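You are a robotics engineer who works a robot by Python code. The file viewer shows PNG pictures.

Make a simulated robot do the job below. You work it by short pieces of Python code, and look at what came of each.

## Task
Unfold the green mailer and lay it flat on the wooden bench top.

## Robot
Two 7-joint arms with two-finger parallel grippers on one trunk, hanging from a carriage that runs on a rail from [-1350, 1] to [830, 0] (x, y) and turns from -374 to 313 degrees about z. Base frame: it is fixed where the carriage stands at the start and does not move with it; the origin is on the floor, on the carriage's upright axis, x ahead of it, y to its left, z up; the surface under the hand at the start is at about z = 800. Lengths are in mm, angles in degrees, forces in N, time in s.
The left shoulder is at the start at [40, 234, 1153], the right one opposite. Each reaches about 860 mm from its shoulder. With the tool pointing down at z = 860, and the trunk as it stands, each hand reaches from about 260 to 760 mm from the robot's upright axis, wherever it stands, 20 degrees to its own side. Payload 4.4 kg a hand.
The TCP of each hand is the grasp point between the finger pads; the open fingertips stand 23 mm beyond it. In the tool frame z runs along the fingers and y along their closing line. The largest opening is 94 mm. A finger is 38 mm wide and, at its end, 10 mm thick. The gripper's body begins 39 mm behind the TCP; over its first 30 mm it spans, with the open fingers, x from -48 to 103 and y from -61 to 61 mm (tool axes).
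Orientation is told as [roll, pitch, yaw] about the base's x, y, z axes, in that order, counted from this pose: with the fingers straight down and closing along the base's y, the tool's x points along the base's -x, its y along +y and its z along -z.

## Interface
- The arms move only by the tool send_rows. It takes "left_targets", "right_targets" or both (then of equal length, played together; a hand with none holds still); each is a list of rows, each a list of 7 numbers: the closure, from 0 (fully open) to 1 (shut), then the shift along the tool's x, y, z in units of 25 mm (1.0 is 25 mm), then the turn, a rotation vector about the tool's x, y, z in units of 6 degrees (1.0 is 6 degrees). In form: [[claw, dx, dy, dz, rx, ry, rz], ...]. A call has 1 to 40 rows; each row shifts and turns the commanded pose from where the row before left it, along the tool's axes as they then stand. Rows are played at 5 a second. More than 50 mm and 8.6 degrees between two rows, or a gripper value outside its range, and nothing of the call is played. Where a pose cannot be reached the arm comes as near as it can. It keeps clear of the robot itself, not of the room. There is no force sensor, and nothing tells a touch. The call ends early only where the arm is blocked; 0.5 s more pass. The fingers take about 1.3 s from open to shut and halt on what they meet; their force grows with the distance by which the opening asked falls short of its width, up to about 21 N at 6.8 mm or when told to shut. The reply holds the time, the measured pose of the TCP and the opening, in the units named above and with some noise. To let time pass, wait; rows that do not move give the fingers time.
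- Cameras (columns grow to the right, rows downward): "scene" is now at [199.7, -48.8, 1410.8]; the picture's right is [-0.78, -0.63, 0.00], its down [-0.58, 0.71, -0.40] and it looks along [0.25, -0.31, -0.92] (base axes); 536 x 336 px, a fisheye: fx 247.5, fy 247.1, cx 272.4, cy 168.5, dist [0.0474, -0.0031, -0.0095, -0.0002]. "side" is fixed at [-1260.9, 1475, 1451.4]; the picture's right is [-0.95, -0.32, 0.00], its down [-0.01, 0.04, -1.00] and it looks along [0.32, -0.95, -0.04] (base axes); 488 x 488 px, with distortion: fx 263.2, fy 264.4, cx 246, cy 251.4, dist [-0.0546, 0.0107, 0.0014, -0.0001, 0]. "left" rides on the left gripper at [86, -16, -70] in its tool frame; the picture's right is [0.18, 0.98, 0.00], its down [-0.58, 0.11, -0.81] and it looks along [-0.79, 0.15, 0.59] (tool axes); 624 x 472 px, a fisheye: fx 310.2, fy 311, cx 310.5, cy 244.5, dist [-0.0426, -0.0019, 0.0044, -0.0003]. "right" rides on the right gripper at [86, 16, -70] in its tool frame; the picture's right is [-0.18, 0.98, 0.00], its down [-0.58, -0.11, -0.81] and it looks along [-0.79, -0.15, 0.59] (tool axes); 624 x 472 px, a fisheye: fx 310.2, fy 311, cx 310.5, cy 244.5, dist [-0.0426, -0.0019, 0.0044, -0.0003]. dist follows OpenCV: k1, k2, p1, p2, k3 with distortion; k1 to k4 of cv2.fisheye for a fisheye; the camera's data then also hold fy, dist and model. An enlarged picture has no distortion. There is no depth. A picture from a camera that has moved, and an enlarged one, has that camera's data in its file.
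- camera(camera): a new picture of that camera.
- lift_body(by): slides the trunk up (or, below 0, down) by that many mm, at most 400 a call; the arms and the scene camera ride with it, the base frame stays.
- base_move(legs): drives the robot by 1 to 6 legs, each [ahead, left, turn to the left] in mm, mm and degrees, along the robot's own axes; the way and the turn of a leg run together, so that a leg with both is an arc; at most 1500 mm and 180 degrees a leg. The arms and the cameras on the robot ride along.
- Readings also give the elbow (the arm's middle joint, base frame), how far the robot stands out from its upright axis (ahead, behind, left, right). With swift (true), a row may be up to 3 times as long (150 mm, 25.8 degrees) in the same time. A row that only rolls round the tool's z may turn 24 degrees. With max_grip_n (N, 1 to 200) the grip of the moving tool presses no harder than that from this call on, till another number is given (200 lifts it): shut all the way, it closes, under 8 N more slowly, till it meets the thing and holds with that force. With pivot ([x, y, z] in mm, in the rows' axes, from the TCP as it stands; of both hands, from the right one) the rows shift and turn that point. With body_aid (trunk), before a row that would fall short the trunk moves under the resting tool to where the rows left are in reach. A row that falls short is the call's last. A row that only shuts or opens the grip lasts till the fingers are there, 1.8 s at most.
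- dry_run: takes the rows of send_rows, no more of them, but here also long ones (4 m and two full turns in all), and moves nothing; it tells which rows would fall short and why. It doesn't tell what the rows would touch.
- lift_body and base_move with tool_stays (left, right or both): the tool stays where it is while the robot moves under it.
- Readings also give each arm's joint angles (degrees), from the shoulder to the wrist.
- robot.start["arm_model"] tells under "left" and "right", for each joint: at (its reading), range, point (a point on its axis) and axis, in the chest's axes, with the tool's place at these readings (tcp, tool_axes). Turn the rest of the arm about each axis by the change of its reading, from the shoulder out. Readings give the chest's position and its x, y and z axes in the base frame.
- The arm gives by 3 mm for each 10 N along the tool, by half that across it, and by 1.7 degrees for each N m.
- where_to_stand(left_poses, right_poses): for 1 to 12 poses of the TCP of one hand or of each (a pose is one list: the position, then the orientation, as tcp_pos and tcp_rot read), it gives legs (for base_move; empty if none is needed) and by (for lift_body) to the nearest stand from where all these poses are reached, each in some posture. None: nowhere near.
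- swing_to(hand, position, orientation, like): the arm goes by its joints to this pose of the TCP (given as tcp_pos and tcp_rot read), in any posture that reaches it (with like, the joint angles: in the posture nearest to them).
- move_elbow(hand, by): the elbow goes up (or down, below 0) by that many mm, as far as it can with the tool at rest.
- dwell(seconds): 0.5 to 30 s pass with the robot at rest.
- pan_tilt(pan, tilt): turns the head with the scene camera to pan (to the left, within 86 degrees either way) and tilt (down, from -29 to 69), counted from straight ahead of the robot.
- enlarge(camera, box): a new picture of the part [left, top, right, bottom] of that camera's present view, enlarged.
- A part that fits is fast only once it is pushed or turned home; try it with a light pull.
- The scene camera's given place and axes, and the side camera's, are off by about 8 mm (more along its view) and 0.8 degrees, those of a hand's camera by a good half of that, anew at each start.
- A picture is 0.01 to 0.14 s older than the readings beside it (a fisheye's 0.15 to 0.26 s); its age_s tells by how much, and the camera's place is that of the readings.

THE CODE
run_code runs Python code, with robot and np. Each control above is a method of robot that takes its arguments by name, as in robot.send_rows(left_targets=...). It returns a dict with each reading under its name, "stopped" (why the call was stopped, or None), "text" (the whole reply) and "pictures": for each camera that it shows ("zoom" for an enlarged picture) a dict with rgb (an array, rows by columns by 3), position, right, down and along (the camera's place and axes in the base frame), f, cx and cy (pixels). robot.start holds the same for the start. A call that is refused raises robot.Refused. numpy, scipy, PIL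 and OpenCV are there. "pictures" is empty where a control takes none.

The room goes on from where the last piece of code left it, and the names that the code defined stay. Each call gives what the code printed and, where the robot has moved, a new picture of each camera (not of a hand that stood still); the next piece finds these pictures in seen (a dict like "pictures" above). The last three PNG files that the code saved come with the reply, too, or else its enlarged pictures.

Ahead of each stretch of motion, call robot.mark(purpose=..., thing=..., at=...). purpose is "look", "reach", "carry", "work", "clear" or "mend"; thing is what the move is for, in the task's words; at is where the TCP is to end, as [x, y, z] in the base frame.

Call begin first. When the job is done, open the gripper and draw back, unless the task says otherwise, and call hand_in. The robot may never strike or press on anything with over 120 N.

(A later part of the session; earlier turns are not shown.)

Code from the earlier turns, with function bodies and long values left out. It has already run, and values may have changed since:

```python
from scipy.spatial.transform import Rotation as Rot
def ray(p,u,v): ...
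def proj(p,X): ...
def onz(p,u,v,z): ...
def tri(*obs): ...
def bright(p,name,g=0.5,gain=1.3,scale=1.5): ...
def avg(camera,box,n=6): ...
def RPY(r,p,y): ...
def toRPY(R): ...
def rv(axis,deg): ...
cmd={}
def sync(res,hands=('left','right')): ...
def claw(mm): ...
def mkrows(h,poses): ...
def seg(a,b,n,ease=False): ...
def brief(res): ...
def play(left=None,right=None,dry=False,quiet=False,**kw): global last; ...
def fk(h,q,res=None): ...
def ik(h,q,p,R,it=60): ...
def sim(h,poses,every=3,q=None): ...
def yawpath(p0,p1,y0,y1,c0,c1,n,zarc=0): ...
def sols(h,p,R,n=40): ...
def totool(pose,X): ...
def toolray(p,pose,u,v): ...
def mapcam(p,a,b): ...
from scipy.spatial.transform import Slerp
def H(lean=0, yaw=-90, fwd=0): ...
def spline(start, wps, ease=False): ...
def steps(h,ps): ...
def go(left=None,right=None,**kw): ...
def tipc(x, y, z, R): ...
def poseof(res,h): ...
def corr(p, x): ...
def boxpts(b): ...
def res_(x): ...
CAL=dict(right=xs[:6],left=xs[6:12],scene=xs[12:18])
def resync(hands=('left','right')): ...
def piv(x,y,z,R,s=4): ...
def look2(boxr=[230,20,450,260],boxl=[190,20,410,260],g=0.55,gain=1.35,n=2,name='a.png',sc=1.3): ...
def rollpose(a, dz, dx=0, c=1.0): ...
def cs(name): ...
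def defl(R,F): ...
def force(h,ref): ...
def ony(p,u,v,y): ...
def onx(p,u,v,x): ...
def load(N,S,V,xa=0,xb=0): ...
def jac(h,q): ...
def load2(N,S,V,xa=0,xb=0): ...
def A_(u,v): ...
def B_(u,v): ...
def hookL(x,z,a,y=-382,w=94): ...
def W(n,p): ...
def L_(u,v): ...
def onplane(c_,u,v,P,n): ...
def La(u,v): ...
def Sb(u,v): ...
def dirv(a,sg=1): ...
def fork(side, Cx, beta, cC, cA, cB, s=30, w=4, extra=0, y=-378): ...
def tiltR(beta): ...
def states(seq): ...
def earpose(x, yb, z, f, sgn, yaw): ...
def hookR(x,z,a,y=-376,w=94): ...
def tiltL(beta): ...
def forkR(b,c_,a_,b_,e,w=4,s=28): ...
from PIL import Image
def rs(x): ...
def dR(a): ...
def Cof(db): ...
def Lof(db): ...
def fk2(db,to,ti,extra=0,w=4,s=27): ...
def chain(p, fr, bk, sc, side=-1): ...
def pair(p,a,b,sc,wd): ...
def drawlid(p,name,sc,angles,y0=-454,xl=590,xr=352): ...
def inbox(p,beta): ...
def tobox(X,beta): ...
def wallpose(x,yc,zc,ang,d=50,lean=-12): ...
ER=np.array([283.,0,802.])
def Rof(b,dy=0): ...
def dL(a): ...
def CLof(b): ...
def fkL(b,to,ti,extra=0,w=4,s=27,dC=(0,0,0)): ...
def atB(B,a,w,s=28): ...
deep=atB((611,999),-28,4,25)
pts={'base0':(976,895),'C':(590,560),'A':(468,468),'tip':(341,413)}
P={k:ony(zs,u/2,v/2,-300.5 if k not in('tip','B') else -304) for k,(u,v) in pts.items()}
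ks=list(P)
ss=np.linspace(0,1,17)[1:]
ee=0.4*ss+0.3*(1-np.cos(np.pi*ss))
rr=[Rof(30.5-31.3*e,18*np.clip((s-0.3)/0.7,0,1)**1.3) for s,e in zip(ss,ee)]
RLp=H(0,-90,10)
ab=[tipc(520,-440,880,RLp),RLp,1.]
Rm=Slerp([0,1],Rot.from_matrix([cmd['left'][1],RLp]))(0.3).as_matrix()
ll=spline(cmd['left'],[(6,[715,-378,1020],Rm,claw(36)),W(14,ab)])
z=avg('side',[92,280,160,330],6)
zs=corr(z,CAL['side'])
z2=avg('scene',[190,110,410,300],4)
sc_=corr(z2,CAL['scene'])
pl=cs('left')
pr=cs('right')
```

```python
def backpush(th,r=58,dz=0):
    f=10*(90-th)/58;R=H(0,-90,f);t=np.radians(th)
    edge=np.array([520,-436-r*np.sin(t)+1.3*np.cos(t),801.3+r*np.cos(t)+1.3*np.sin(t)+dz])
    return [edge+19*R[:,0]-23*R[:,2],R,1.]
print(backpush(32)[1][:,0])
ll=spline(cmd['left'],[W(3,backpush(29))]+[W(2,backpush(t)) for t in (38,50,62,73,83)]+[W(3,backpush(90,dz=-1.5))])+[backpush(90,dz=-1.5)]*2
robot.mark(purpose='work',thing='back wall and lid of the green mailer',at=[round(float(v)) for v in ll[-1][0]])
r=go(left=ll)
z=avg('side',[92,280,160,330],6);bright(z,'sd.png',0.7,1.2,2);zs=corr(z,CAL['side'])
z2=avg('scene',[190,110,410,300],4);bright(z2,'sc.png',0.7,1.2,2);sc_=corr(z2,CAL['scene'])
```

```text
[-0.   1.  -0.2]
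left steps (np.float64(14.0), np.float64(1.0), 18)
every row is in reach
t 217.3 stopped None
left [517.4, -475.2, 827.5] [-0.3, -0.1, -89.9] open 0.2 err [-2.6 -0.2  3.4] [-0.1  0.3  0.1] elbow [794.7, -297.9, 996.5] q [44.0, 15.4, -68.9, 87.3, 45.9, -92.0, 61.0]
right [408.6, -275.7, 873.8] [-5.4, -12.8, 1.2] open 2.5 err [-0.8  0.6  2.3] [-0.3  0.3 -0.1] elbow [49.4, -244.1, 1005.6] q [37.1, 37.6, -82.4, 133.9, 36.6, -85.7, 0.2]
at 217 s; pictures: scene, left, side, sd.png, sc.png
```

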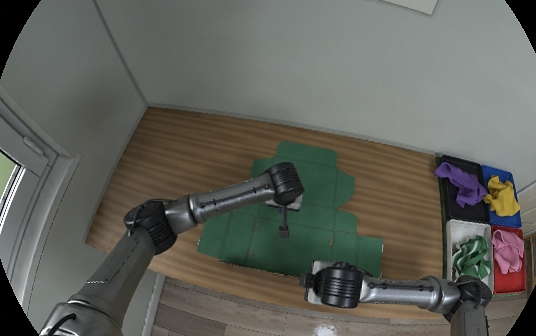

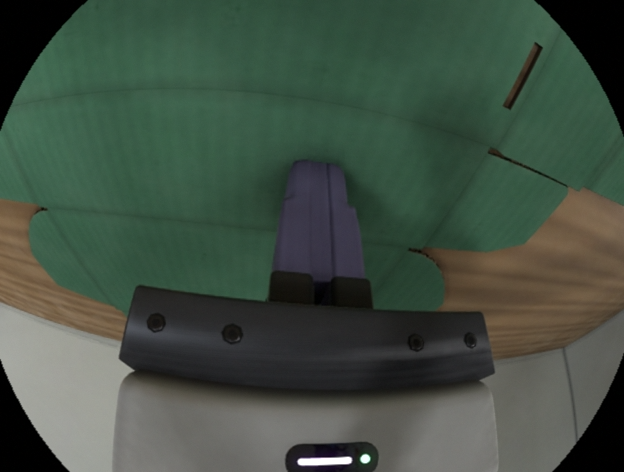

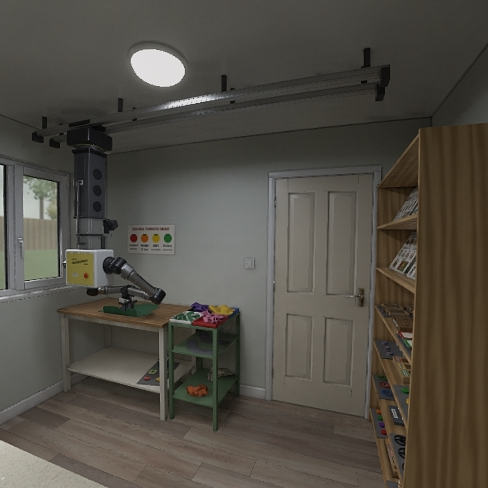

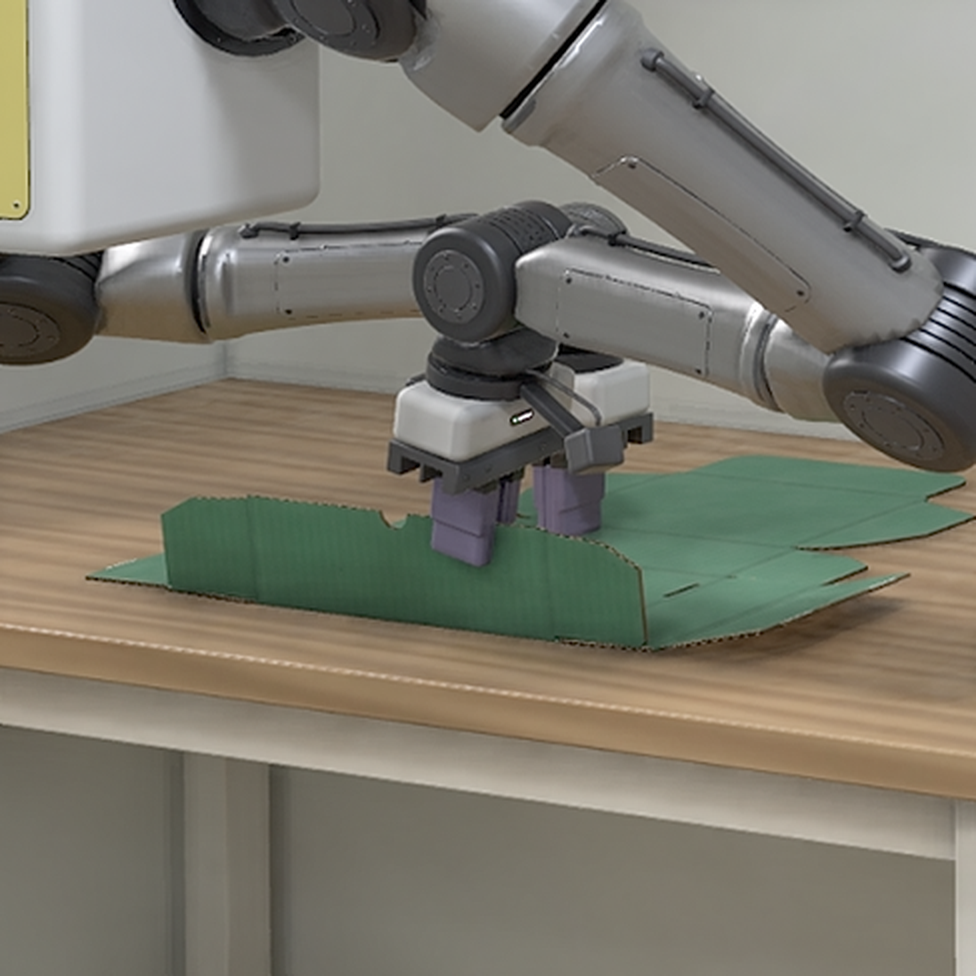

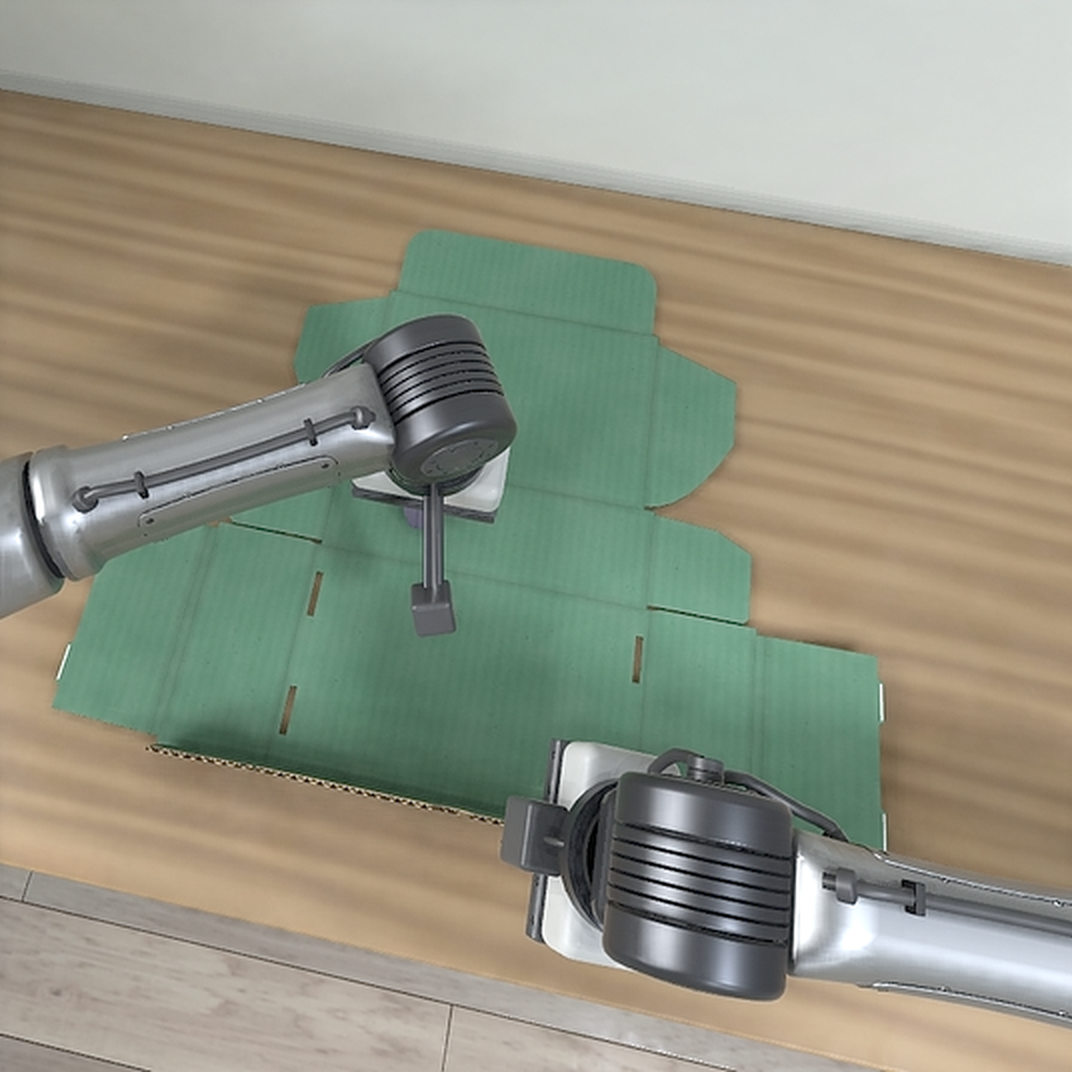

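```python
zr=avg('right',[400,0,560,240],3);bright(zr,'r.png',0.7,1.2,1.4);zr=corr(zr,CAL['right'])
ze=avg('scene',[230,275,370,330],3);bright(ze,'sc.png',0.7,1.2,1.8);ze=corr(ze,CAL['scene'])
from PIL import ImageDraw
for p,name,sc in ((zr,'r.png',1.4),(ze,'sc.png',1.8)):
    I=Image.open(name).convert('RGB');D=ImageDraw.Draw(I)
    for y,col in ((-195,'red'),(-185,'blue')):
        uv=proj(p,[[x,y,800] for x in np.linspace(300,640,30)])*sc
        for a in uv: D.ellipse([a[0]-1.5,a[1]-1.5,a[0]+1.5,a[1]+1.5],fill=col)
    I.save(name)
print('ear tip',tri((zs,867/2,567/2),(sc_,750/2,556/2)),'wing',tri((zs,975/2,518/2),(sc_,736/2,384/2)),'lid corner',tri((zs,798/2,549/2),(sc_,647/2,508/2)),'tuck',tri((zs,735/2,457/2),(sc_,425/2,230/2)))
```

```text
ear tip (array([ 286.8, -488.3,  802. ]), array([3.3, 3.3])) wing (array([ 302.7, -624.1,  800.2]), array([4.4, 4.4])) lid corner (array([ 360.6, -510.5,  801.2]), array([2.1, 2.1])) tuck (array([ 569. , -709.4,  804.5]), array([9.7, 9.7]))
at 217 s; pictures: r.png, sc.png
```

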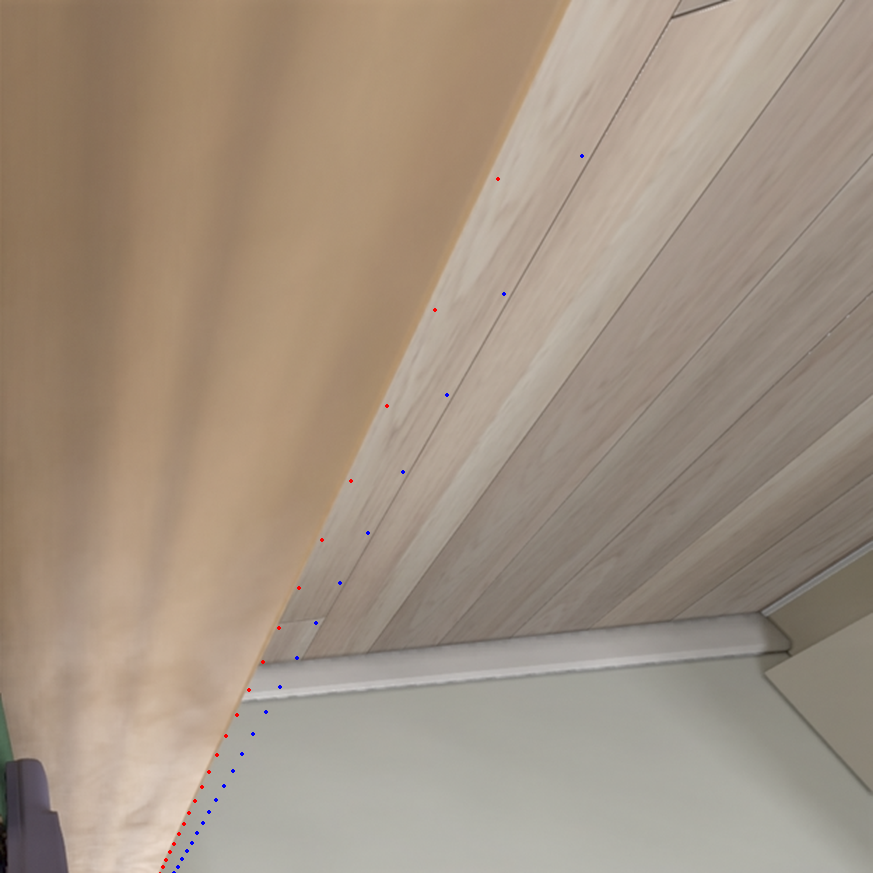

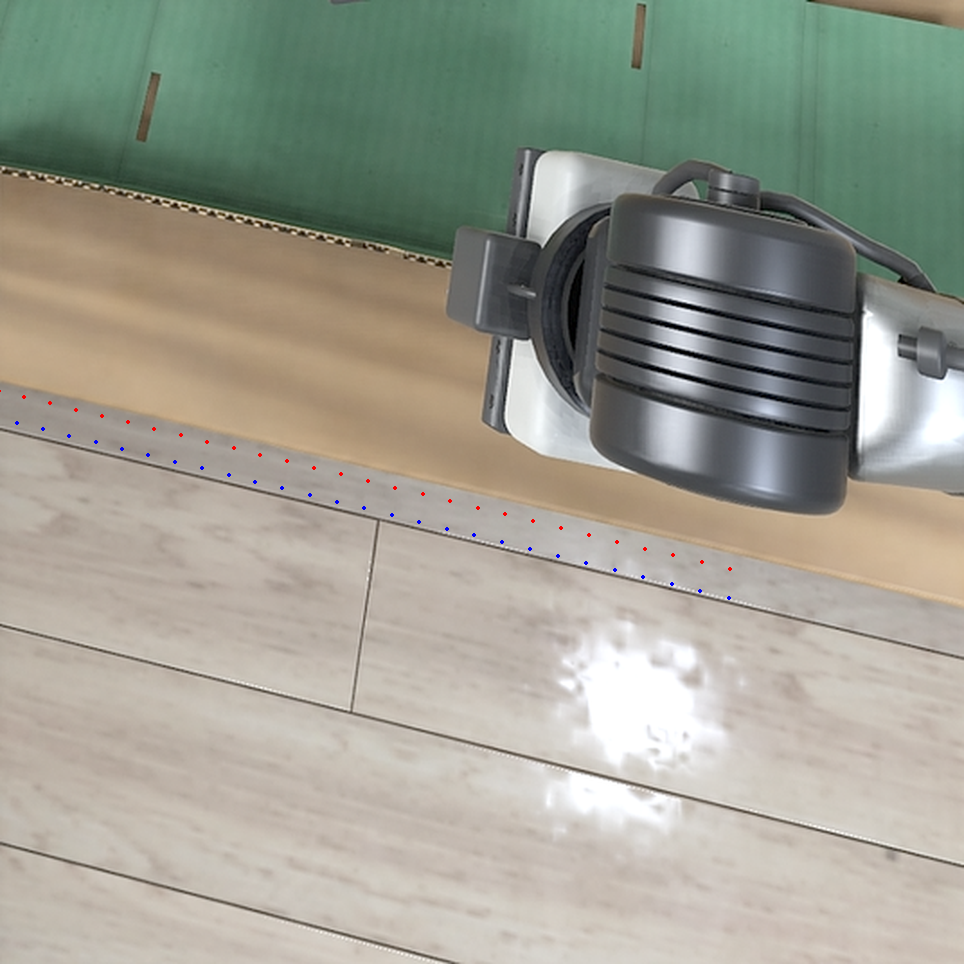

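```python
c0=np.array([0,-282.9,801.3]);p0=np.array([409.2,-276.1,873.0]);R0=cmd['right'][1].copy()
def front(a,ang,w=None,out=0):
    Q=rv([1,0,0],-(ang-5));c=np.array([0,-436.3+153.4*np.cos(np.radians(a)),801.3+153.4*np.sin(np.radians(a))])
    R=Q@R0;up=rv([1,0,0],-ang)@np.array([0,0,1.])
    return [c+Q@(p0-c0)+out*up,R,1. if w is None else claw(w)]
ss=np.linspace(0,1,19)[1:];ee=0.5*ss+0.25*(1-np.cos(np.pi*ss))
angs=5+85*ee;aa=26*np.clip((angs-30)/60,0,1)**1.5
rr=[front(a,g) for a,g in zip(aa,angs)]+[front(26,90)]*6
for i in range(0,18,2):
    p,R,_=rr[i];cs_=[p+R@np.array([x,y,z]) for x in (-20,20) for y in (61,) for z in (-39,-69)]
    print(i,round(aa[i],1),round(angs[i]),np.round(p),'lowest body corner',np.round(min(cs_,key=lambda c:c[2])),'front y',round(min(c[1] for c in cs_)))
robot.mark(purpose='work',thing='front wall of the green mailer',at=[round(float(v)) for v in rr[-1][0]])
rel=[front(a,90) for a in np.linspace(26,8,6)]
d=play(right=rr+rel,dry=True)
if 'fall short' not in d['text']:
    r=play(right=rr)
    z=avg('side',[92,280,160,330],6);bright(z,'sd.png',0.7,1.2,2);zs=corr(z,CAL['side'])
    z2=avg('scene',[190,110,410,300],4);bright(z2,'sc.png',0.7,1.2,2);sc_=corr(z2,CAL['scene'])
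```

```text
0 0.0 8 [ 409. -273.  873.] lowest body corner [ 381. -208.  898.] front y -208
2 0.0 15 [ 409. -264.  871.] lowest body corner [ 381. -196.  887.] front y -196
4 0.0 24 [ 409. -253.  867.] lowest body corner [ 381. -183.  872.] front y -183
6 0.7 36 [ 409. -241.  862.] lowest body corner [ 381. -172.  853.] front y -172
8 4.1 48 [ 409. -230.  861.] lowest body corner [ 381. -164.  838.] front y -164
10 9.0 59 [ 409. -222.  861.] lowest body corner [ 381. -163.  826.] front y -163
12 14.5 71 [ 409. -220.  863.] lowest body corner [ 381. -168.  817.] front y -168
14 19.8 80 [ 409. -221.  865.] lowest body corner [ 381. -178.  811.] front y -178
16 24.3 87 [ 409. -224.  867.] lowest body corner [ 381. -188.  808.] front y -188
every row is in reach
t 222.2 stopped None
left [517.6, -474.4, 826.5] [-0.3, 0.0, -89.9] open 0.2 err [-2.4  0.6  2.4] [-13.2   5.3   0.8] elbow [794.7, -297.9, 996.5] q [44.1, 15.4, -68.8, 87.4, 46.0, -92.1, 61.1]
right [408.5, -223.2, 866.6] [-89.3, 0.2, 13.2] open 2.5 err [-0.7  3.2 -1.4] [-4.3 -0.3 13.2] elbow [72.6, -174.4, 946.9] q [23.8, 32.6, -114.0, 120.3, -78.6, -97.0, 8.1]
at 222 s; pictures: scene, right, side, sd.png, sc.png
```

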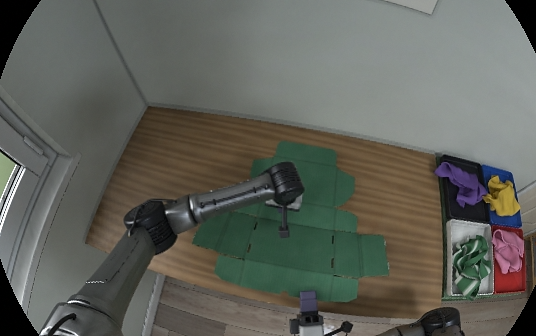

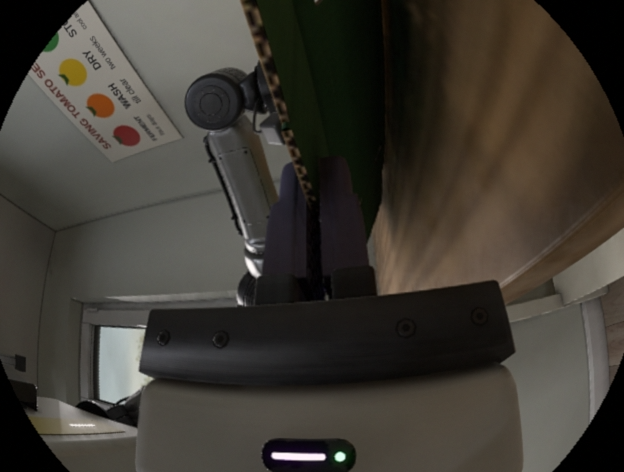

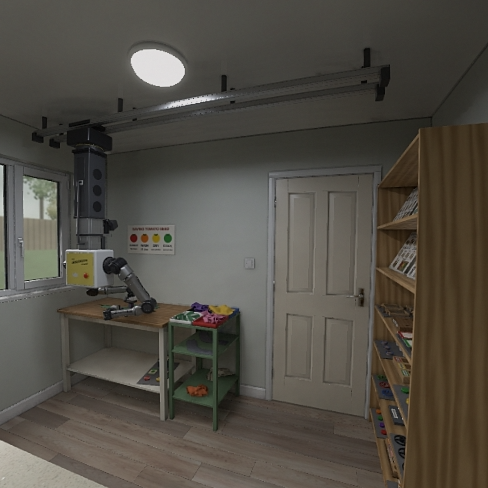

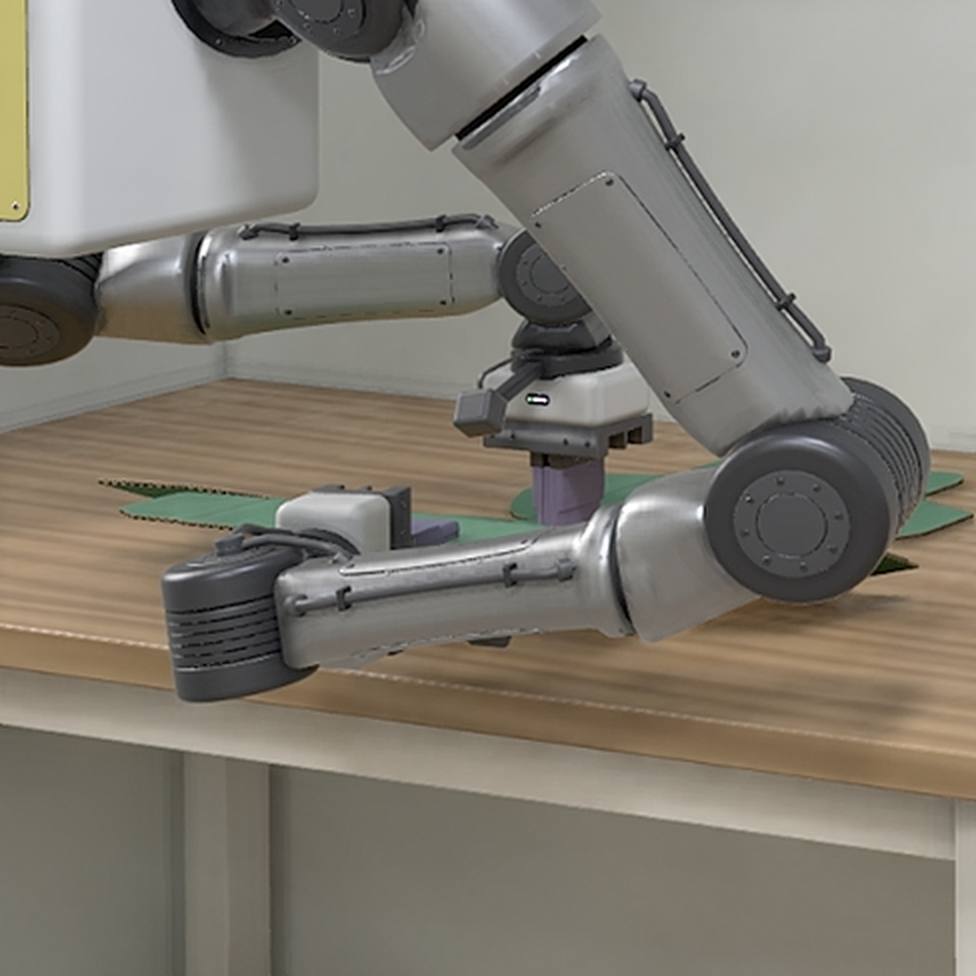

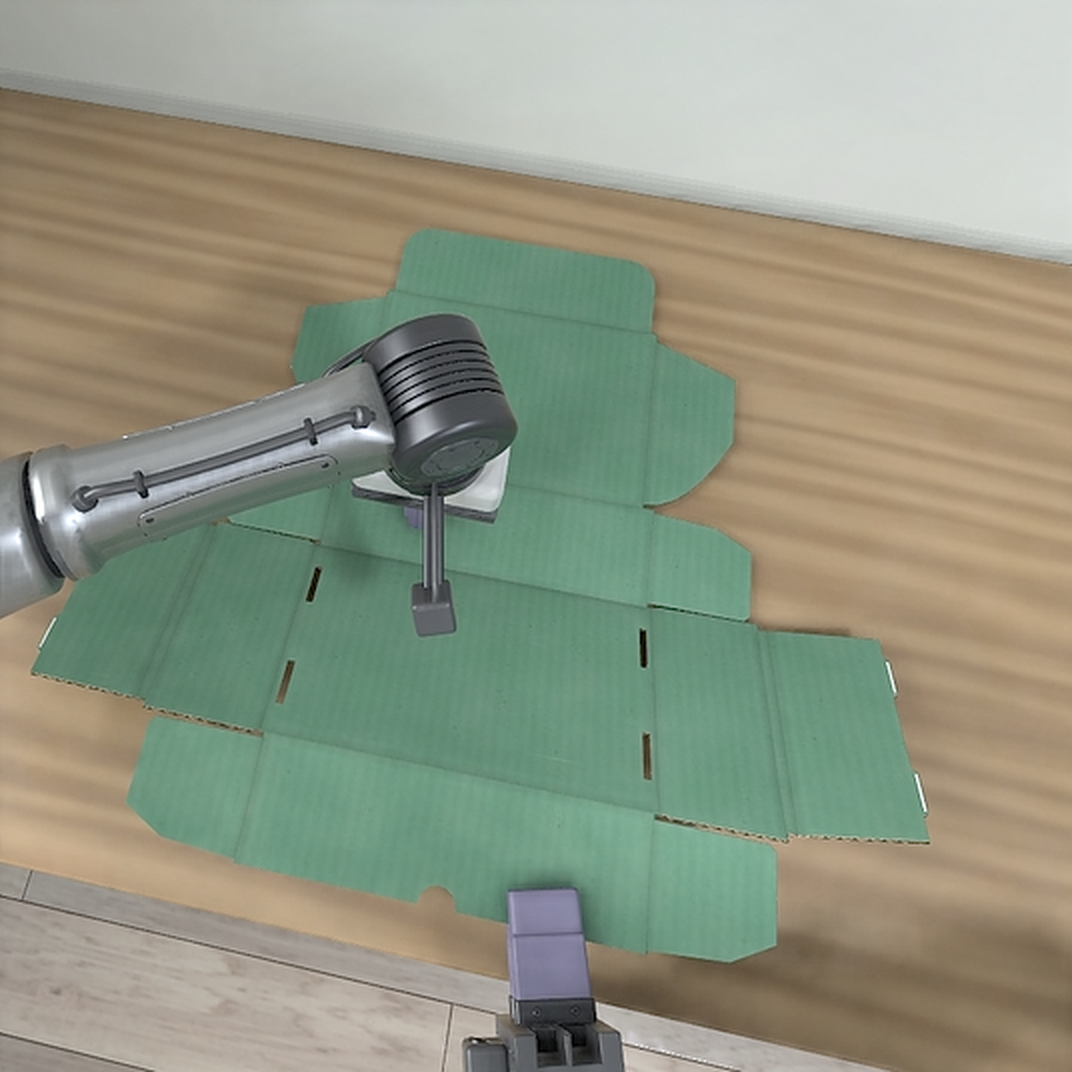

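```python
Rfw=R0.copy();pfw=p0.copy();cfw=c0.copy();R0=np.diag([-1.,1,-1])
print(np.round(toRPY(cmd['left'][1]),1),np.round(toRPY(cmd['right'][1]),1))
def front(a,ang,w=None,out=0):
    Q=rv([1,0,0],-(ang-5));c=np.array([0,-436.3+153.4*np.cos(np.radians(a)),801.3+153.4*np.sin(np.radians(a))])
    up=rv([1,0,0],-ang)@np.array([0,0,1.])
    return [c+Q@(pfw-cfw)+out*up,Q@Rfw,1. if w is None else claw(w)]
assert np.allclose(front(26,90)[0],cmd['right'][0]) and np.allclose(front(26,90)[1],cmd['right'][1])
ss=np.linspace(0,1,7)[1:];ee=0.5*ss+0.25*(1-np.cos(np.pi*ss))
rr=[front(26-18*e,90-2*e) for e in ee]+[front(8,88,8)]+[front(8,88,8,o) for o in (4,12,21,29,34)]
robot.mark(purpose='carry',thing='front wall of the green mailer',at=[round(float(v)) for v in rr[5][0]])
d=play(right=rr,dry=True)
if 'fall short' not in d['text']:
    r=play(right=rr[:6],quiet=True)
    robot.mark(purpose='clear',thing='front wall of the green mailer',at=[round(float(v)) for v in rr[-1][0]])
    if not r['stopped']: r=play(right=rr[6:])
    z=avg('side',[92,280,160,330],6);bright(z,'sd.png',0.7,1.2,2);zs=corr(z,CAL['side'])
    z2=avg('scene',[190,110,410,300],4);bright(z2,'sc.png',0.7,1.2,2);sc_=corr(z2,CAL['scene'])
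```

```text
[  0.   0. -90.] [-90.    0.1  13.2]
every row is in reach
t 225.9 stopped None
left [517.7, -474.3, 826.0] [-0.3, 0.0, -89.9] open 0.2 err [-2.3  0.7  1.9] [-0.   0.3  0.1] elbow [793.2, -296.1, 998.4] q [44.0, 15.4, -68.9, 87.4, 46.0, -92.1, 61.0]
right [408.5, -176.5, 827.2] [-87.8, -0.3, 13.3] open 7.6 err [-0.7  1.9  1.4] [0.2 0.1 0.1] elbow [78.8, -125.5, 927.9] q [15.4, 31.4, -113.2, 113.1, -83.6, -96.8, 12.0]
at 226 s; pictures: scene, right, side, sd.png, sc.png
```

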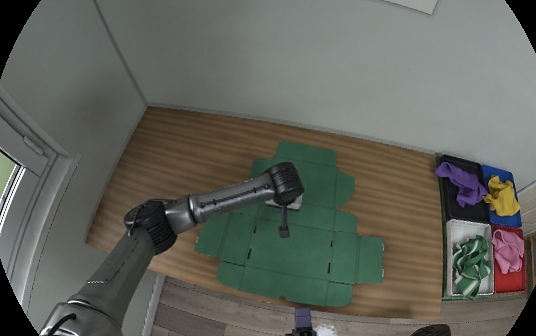

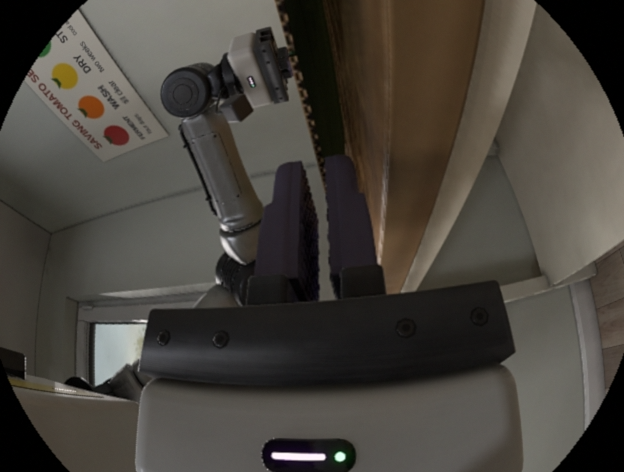

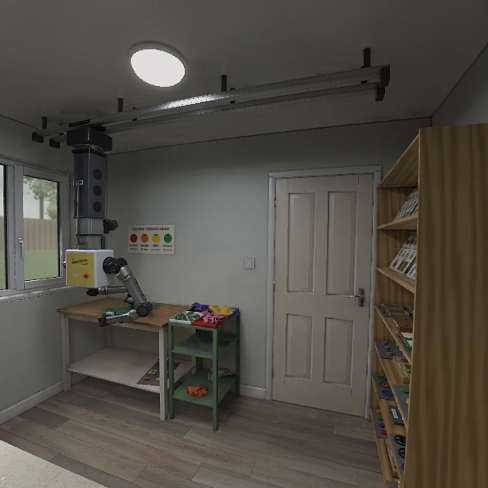

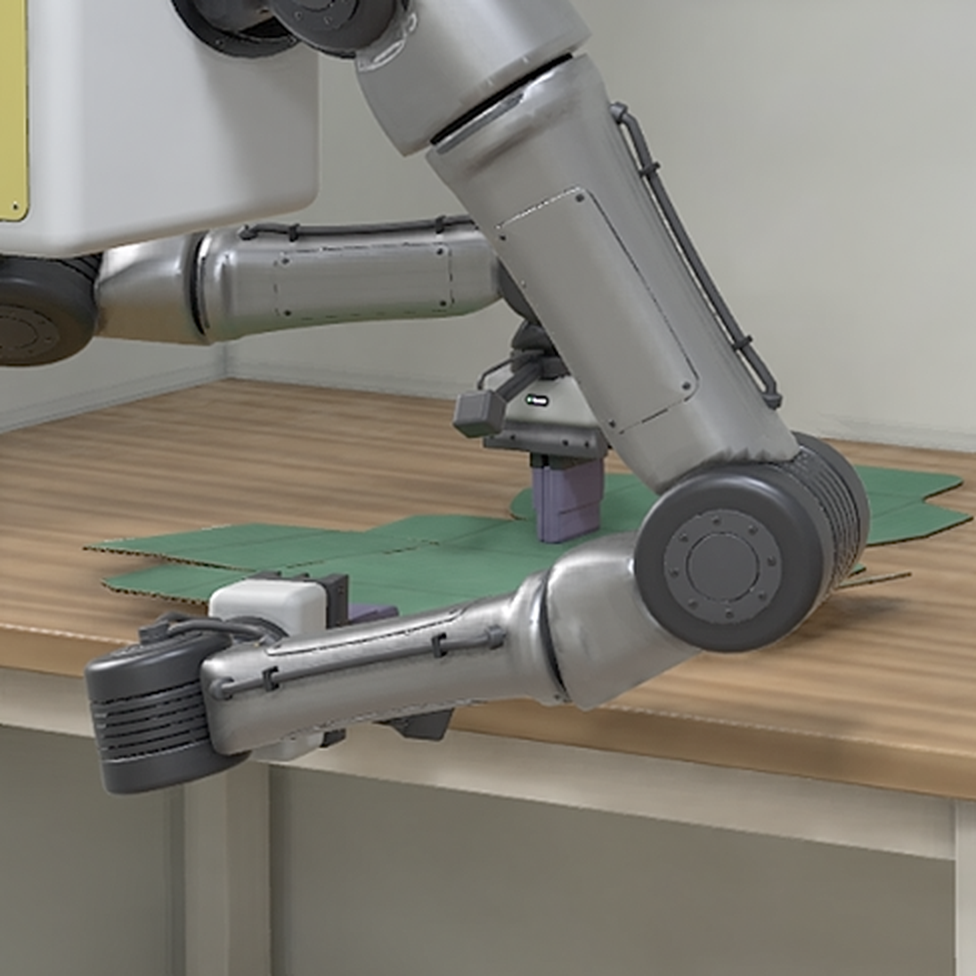

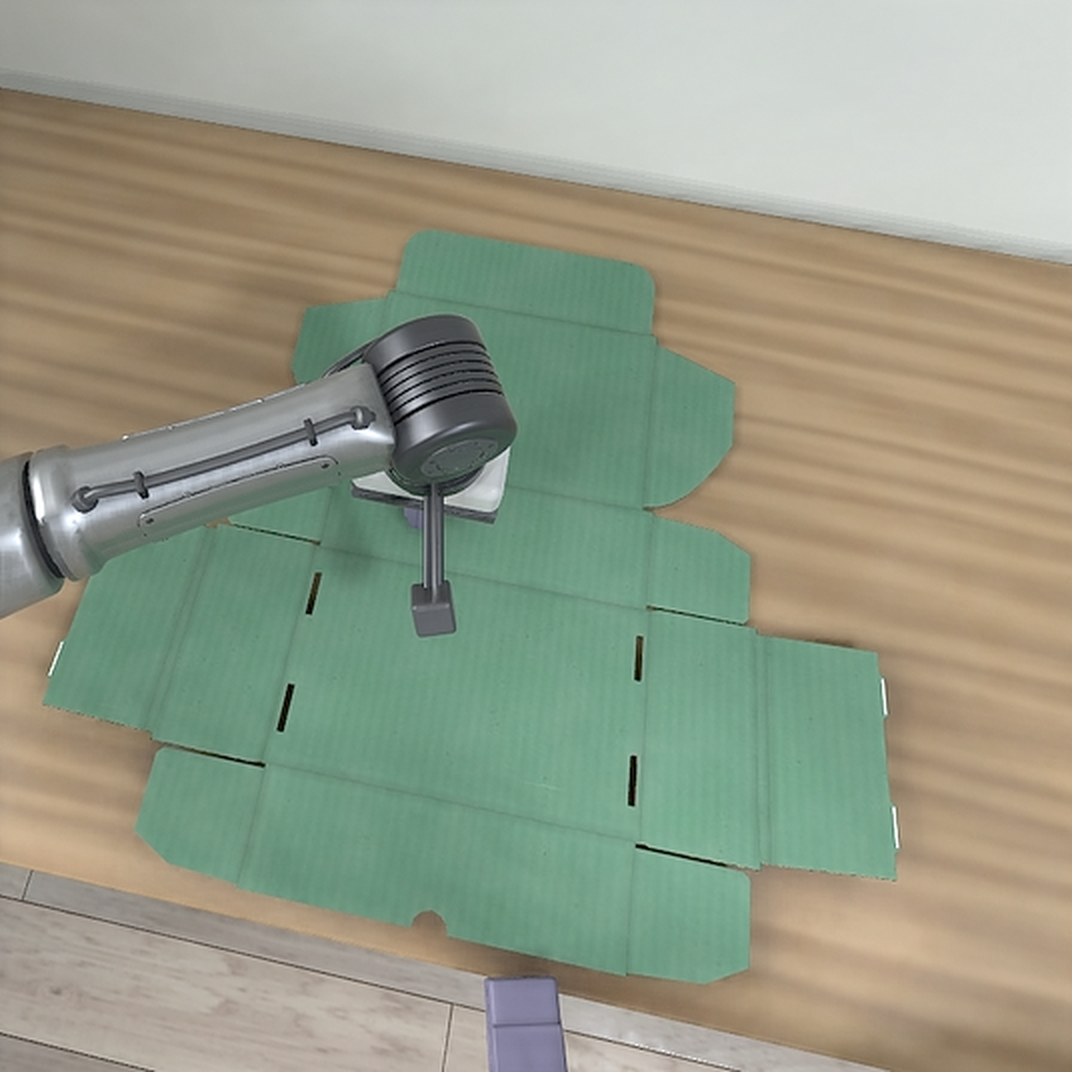

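```python
print('L tip front',tri((zs,83/2,549/2),(sc_,43/2,705/2)),'L ear corner',tri((zs,101/2,584/2),(sc_,135/2,830/2)),'R tip back',tri((zs,912/2,574/2),(sc_,877/2,652/2)))
print('R tip front',onz(sc_,897/2,879/2,835),'R roll',onz(sc_,759/2,868/2,820))
Rv=H(0,0,0)
def Rf(ang,lean): return H(lean,0,ang)
press=[tipc(232,-318,802.6-2.0,Rv),Rv,1.]
rr=spline(cmd['right'],[(4,[392,-176,878],Rf(70,-11),claw(4)),(5,[305,-232,905],Rf(34,-6),1.),(4,[240,-305,885],Rf(6,-1),1.),(3,[232,-318,846],Rv,1.),W(3,press)])+[press]*4
for i in range(0,19,2):
    p,R,_=rr[i];cs_=[p+R@np.array([x,y,z]) for x in (-20,20) for y in (61,) for z in (-39,-69)]
    print(i,np.round(p+23*R[:,2]),'lowest body corner',np.round(min(cs_,key=lambda c:c[2])))
q=sim('right',rr,every=4);print(steps('right',rr));d=play(right=rr,dry=True)
```

```text
L tip front (array([ 734.2, -288.4,  825.3]), array([1.2, 1.2])) L ear corner (array([ 653.6, -230.5,  825.2]), array([1.9, 1.9])) R tip back (array([ 207.7, -431.8,  819.5]), array([3.6, 3.6]))
R tip front [ 202.5 -298.6  835. ] R roll [ 277.4 -289.1  820. ]
0 [ 413. -199.  839.] lowest body corner [ 380. -137.  785.]
2 [ 403. -198.  863.] lowest body corner [ 371. -127.  819.]
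4 [ 385. -200.  875.] lowest body corner [ 355. -121.  848.]
6 [ 348. -219.  884.] lowest body corner [ 319. -135.  878.]
8 [ 307. -245.  886.] lowest body corner [ 281. -161.  901.]
10 [ 268. -280.  877.] lowest body corner [ 244. -202.  913.]
12 [ 240. -307.  862.] lowest body corner [ 219. -240.  917.]
14 [ 233. -317.  836.] lowest body corner [ 213. -254.  895.]
16 [ 232. -318.  814.] lowest body corner [ 252. -257.  876.]
18 [ 232. -318.  801.] lowest body corner [ 252. -257.  863.]
0 [ 407.8 -177.   841.8] elbow [  71.8 -128.1  930.3] q [  15.4   32.5 -112.5  118.5  -80.1  -96.4    9.1] e 0.0
4 [ 381.3 -179.6  885.8] elbow [  38.6 -126.8  950.3] q [  15.6   38.5 -108.3  137.9  -59.9  -97.5    0.8] e 0.0
8 [ 305. -232.  905.] elbow [ -41.4 -160.7 1039.9] q [ 26.8  55.5 -93.  144.   -9.9 -91.3   1.9] e 57.7
12 [ 240. -305.  885.] elbow [ -69.1 -192.8 1110.2] q [ 42.7  62.9 -82.4 137.1  44.3 -79.9 -12.2] e 0.0
16 [ 232. -318.  837.] elbow [ -57.9 -200.4 1094.7] q [ 41.6  59.9 -83.8 126.9  48.6 -76.6 -17.8] e 0.1
20 [ 232.  -318.   823.6] elbow [ -55. -200. 1089.] q [ 40.7  59.1 -84.4 125.1  47.4 -75.2 -18.1] e 0.1
22 [ 232.  -318.   823.6] elbow [ -55. -200. 1089.] q [ 40.7  59.1 -84.4 125.1  47.4 -75.2 -18.1] e 0.1
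(np.float64(30.1), np.float64(7.3), 23)
right hand would fall short: row 7, 8, 9, 10, 11, 12, 13 (row 7: joint 4 at its end (1 is at the shoulder); short by 21.0 mm and 6.0 degrees; another posture of the arm reaches the last pose; with body_aid the robot looks for a place from which the rows are in reach)
at 226 s; pictures: scene, side
```

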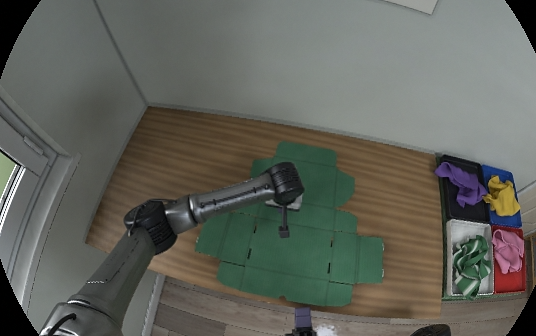

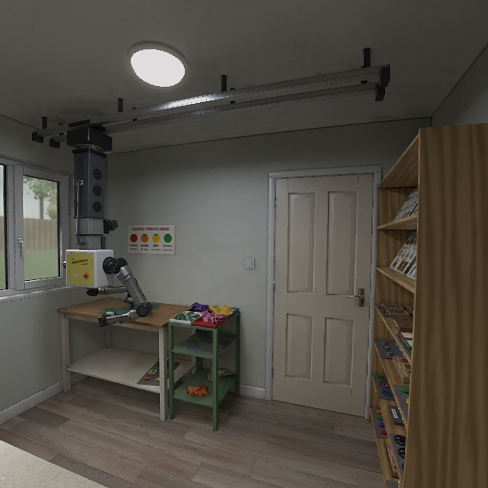

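```python
press=[tipc(232,-328,802.6-2.5,Rv),Rv,1.]
rr=spline(cmd['right'],[(3,[402,-186,858],Rf(76,-12),claw(4)),(3,[382,-245,868],Rf(55,-11),1.),(4,[318,-312,870],Rf(26,-7),1.),(4,[244,-328,868],Rf(3,-1),1.),(2,[232,-328,848],Rv,1.),W(3,press)])+[press]*5
for i in range(0,19,2):
    p,R,_=rr[i];cs_=[p+R@np.array([x,y,z]) for x in (-20,20) for y in (61,) for z in (-39,-69)]
    print(i,np.round(p+23*R[:,2]),'lowest body corner',np.round(min(cs_,key=lambda c:c[2])))
robot.mark(purpose='work',thing='right inner wall of the green mailer',at=[232,-328,823])
r=go(right=rr)
if r:
    z=avg('side',[92,280,160,330],6);bright(z,'sd.png',0.7,1.2,2);zs=corr(z,CAL['side'])
```

```text
0 [ 413. -202.  837.] lowest body corner [ 380. -140.  782.]
2 [ 407. -208.  853.] lowest body corner [ 374. -138.  807.]
4 [ 395. -243.  856.] lowest body corner [ 363. -164.  828.]
6 [ 374. -281.  854.] lowest body corner [ 343. -198.  847.]
8 [ 339. -314.  851.] lowest body corner [ 310. -231.  866.]
10 [ 301. -326.  848.] lowest body corner [ 275. -248.  883.]
12 [ 258. -330.  846.] lowest body corner [ 235. -261.  897.]
14 [ 236. -329.  837.] lowest body corner [ 216. -266.  897.]
16 [ 232. -328.  816.] lowest body corner [ 252. -267.  878.]
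18 [ 232. -328.  800.] lowest body corner [ 252. -267.  862.]
right steps (np.float64(25.6), np.float64(7.3), 24)
every row is in reach
t 230.8 stopped None
left [517.6, -474.7, 826.2] [-0.3, -0.1, -89.9] open 0.2 err [-2.4  0.3  2.1] [-0.1  0.3  0.1] elbow [794.9, -301.3, 999.9] q [44.7, 15.6, -69.8, 87.4, 46.7, -91.5, 61.6]
right [230.4, -327.4, 826.2] [0.2, 0.1, 0.2] open 0.0 err [-1.6  0.6  3.1] [0.2 0.1 0.2] elbow [-53.1, -206.3, 1094.0] q [43.3, 58.6, -86.1, 123.8, 49.1, -74.8, -18.6]
at 231 s; pictures: scene, right, side, sd.png
```

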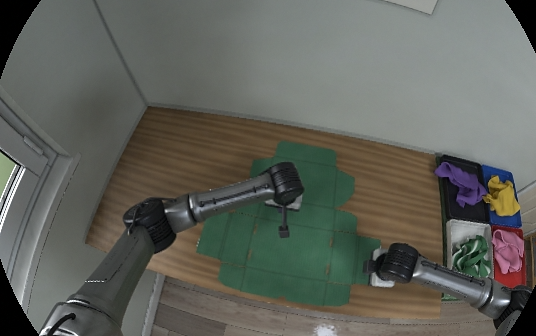

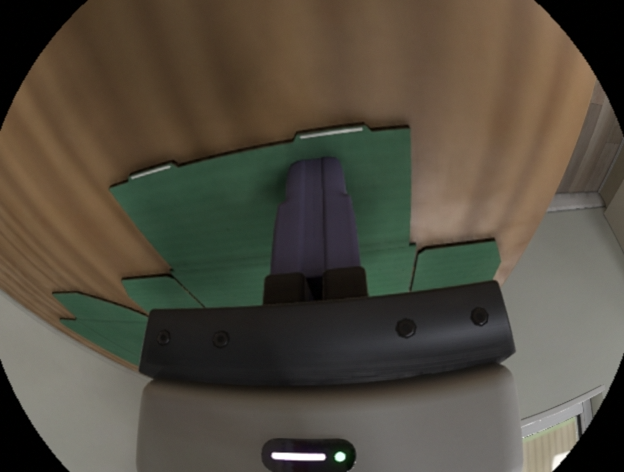

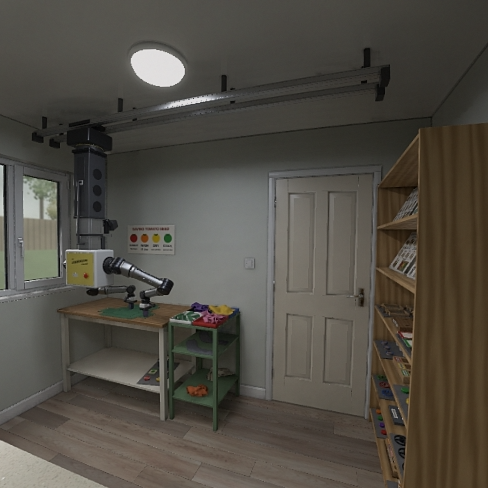

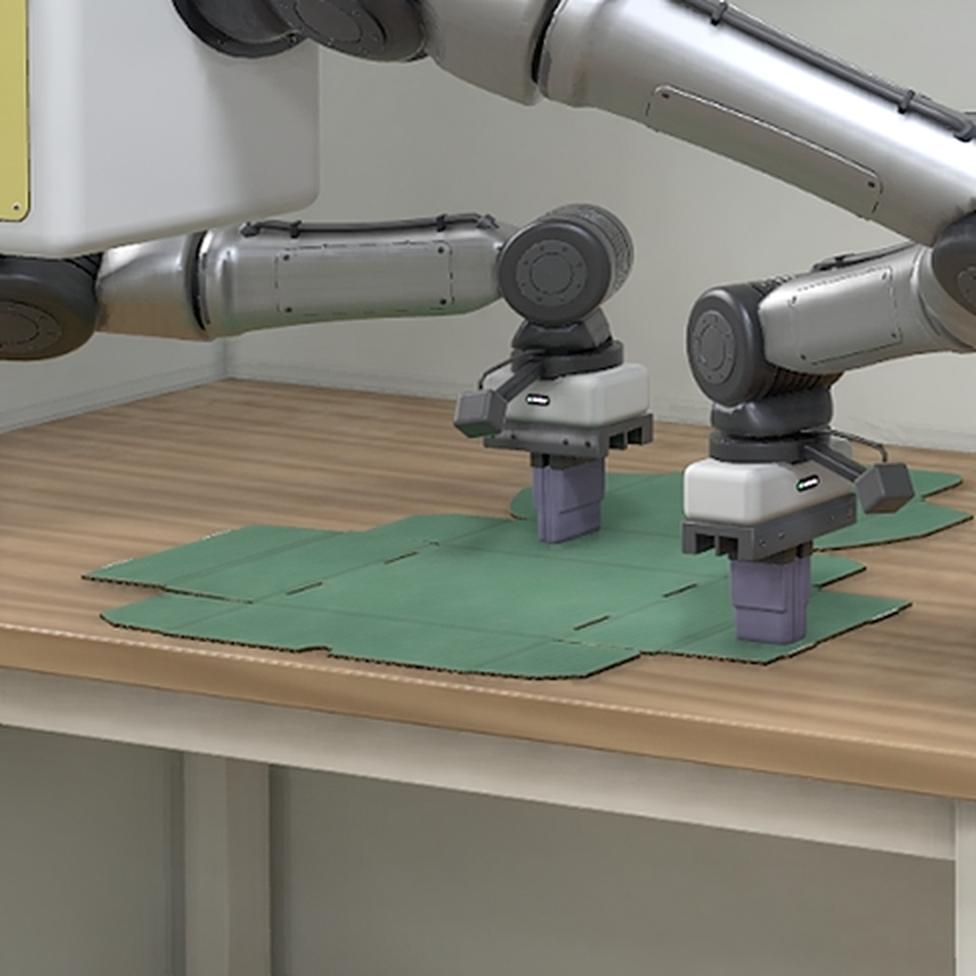

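```python
RL=cmd['left'][1];pl_=cmd['left'][0];pr_=cmd['right'][0]
ll=spline(cmd['left'],[(3,pl_+[0,0,22],RL,1.),(4,pl_+[45,12,85],RL,claw(45))])
rr=spline(cmd['right'],[(3,pr_+[0,0,22],Rv,1.),(4,pr_+[-18,-6,80],Rv,claw(45))])
robot.mark(purpose='clear',thing='green mailer',at=[round(float(v)) for v in ll[-1][0]])
r=go(left=ll,right=rr)
z=avg('side',[92,285,164,335],6);bright(z,'sd.png',0.7,1.2,2);zs=corr(z,CAL['side'])
z2=avg('scene',[185,130,405,320],4);bright(z2,'sc.png',0.7,1.2,2);sc_=corr(z2,CAL['scene'])
```

```text
left steps (np.float64(26.3), np.float64(0.0), 7)
right steps (np.float64(19.1), np.float64(0.0), 7)
every row is in reach
t 232.7 stopped None
left [564.2, -462.7, 910.8] [-0.2, 0.3, -90.0] open 44.5 err [-0.8  0.3  1.7] [0.3 0.2 0. ] elbow [845.9, -302.3, 1026.4] q [47.5, 23.3, -64.4, 102.3, 53.1, -101.9, 64.5]
right [214.0, -331.6, 904.6] [0.2, 0.1, 0.1] open 45.1 err [0.  2.4 1.5] [0.2 0.1 0.1] elbow [-76.0, -199.4, 1134.0] q [49.2, 64.8, -81.3, 132.1, 58.2, -80.9, -20.0]
at 233 s; pictures: scene, right, left, side, sd.png, sc.png
```

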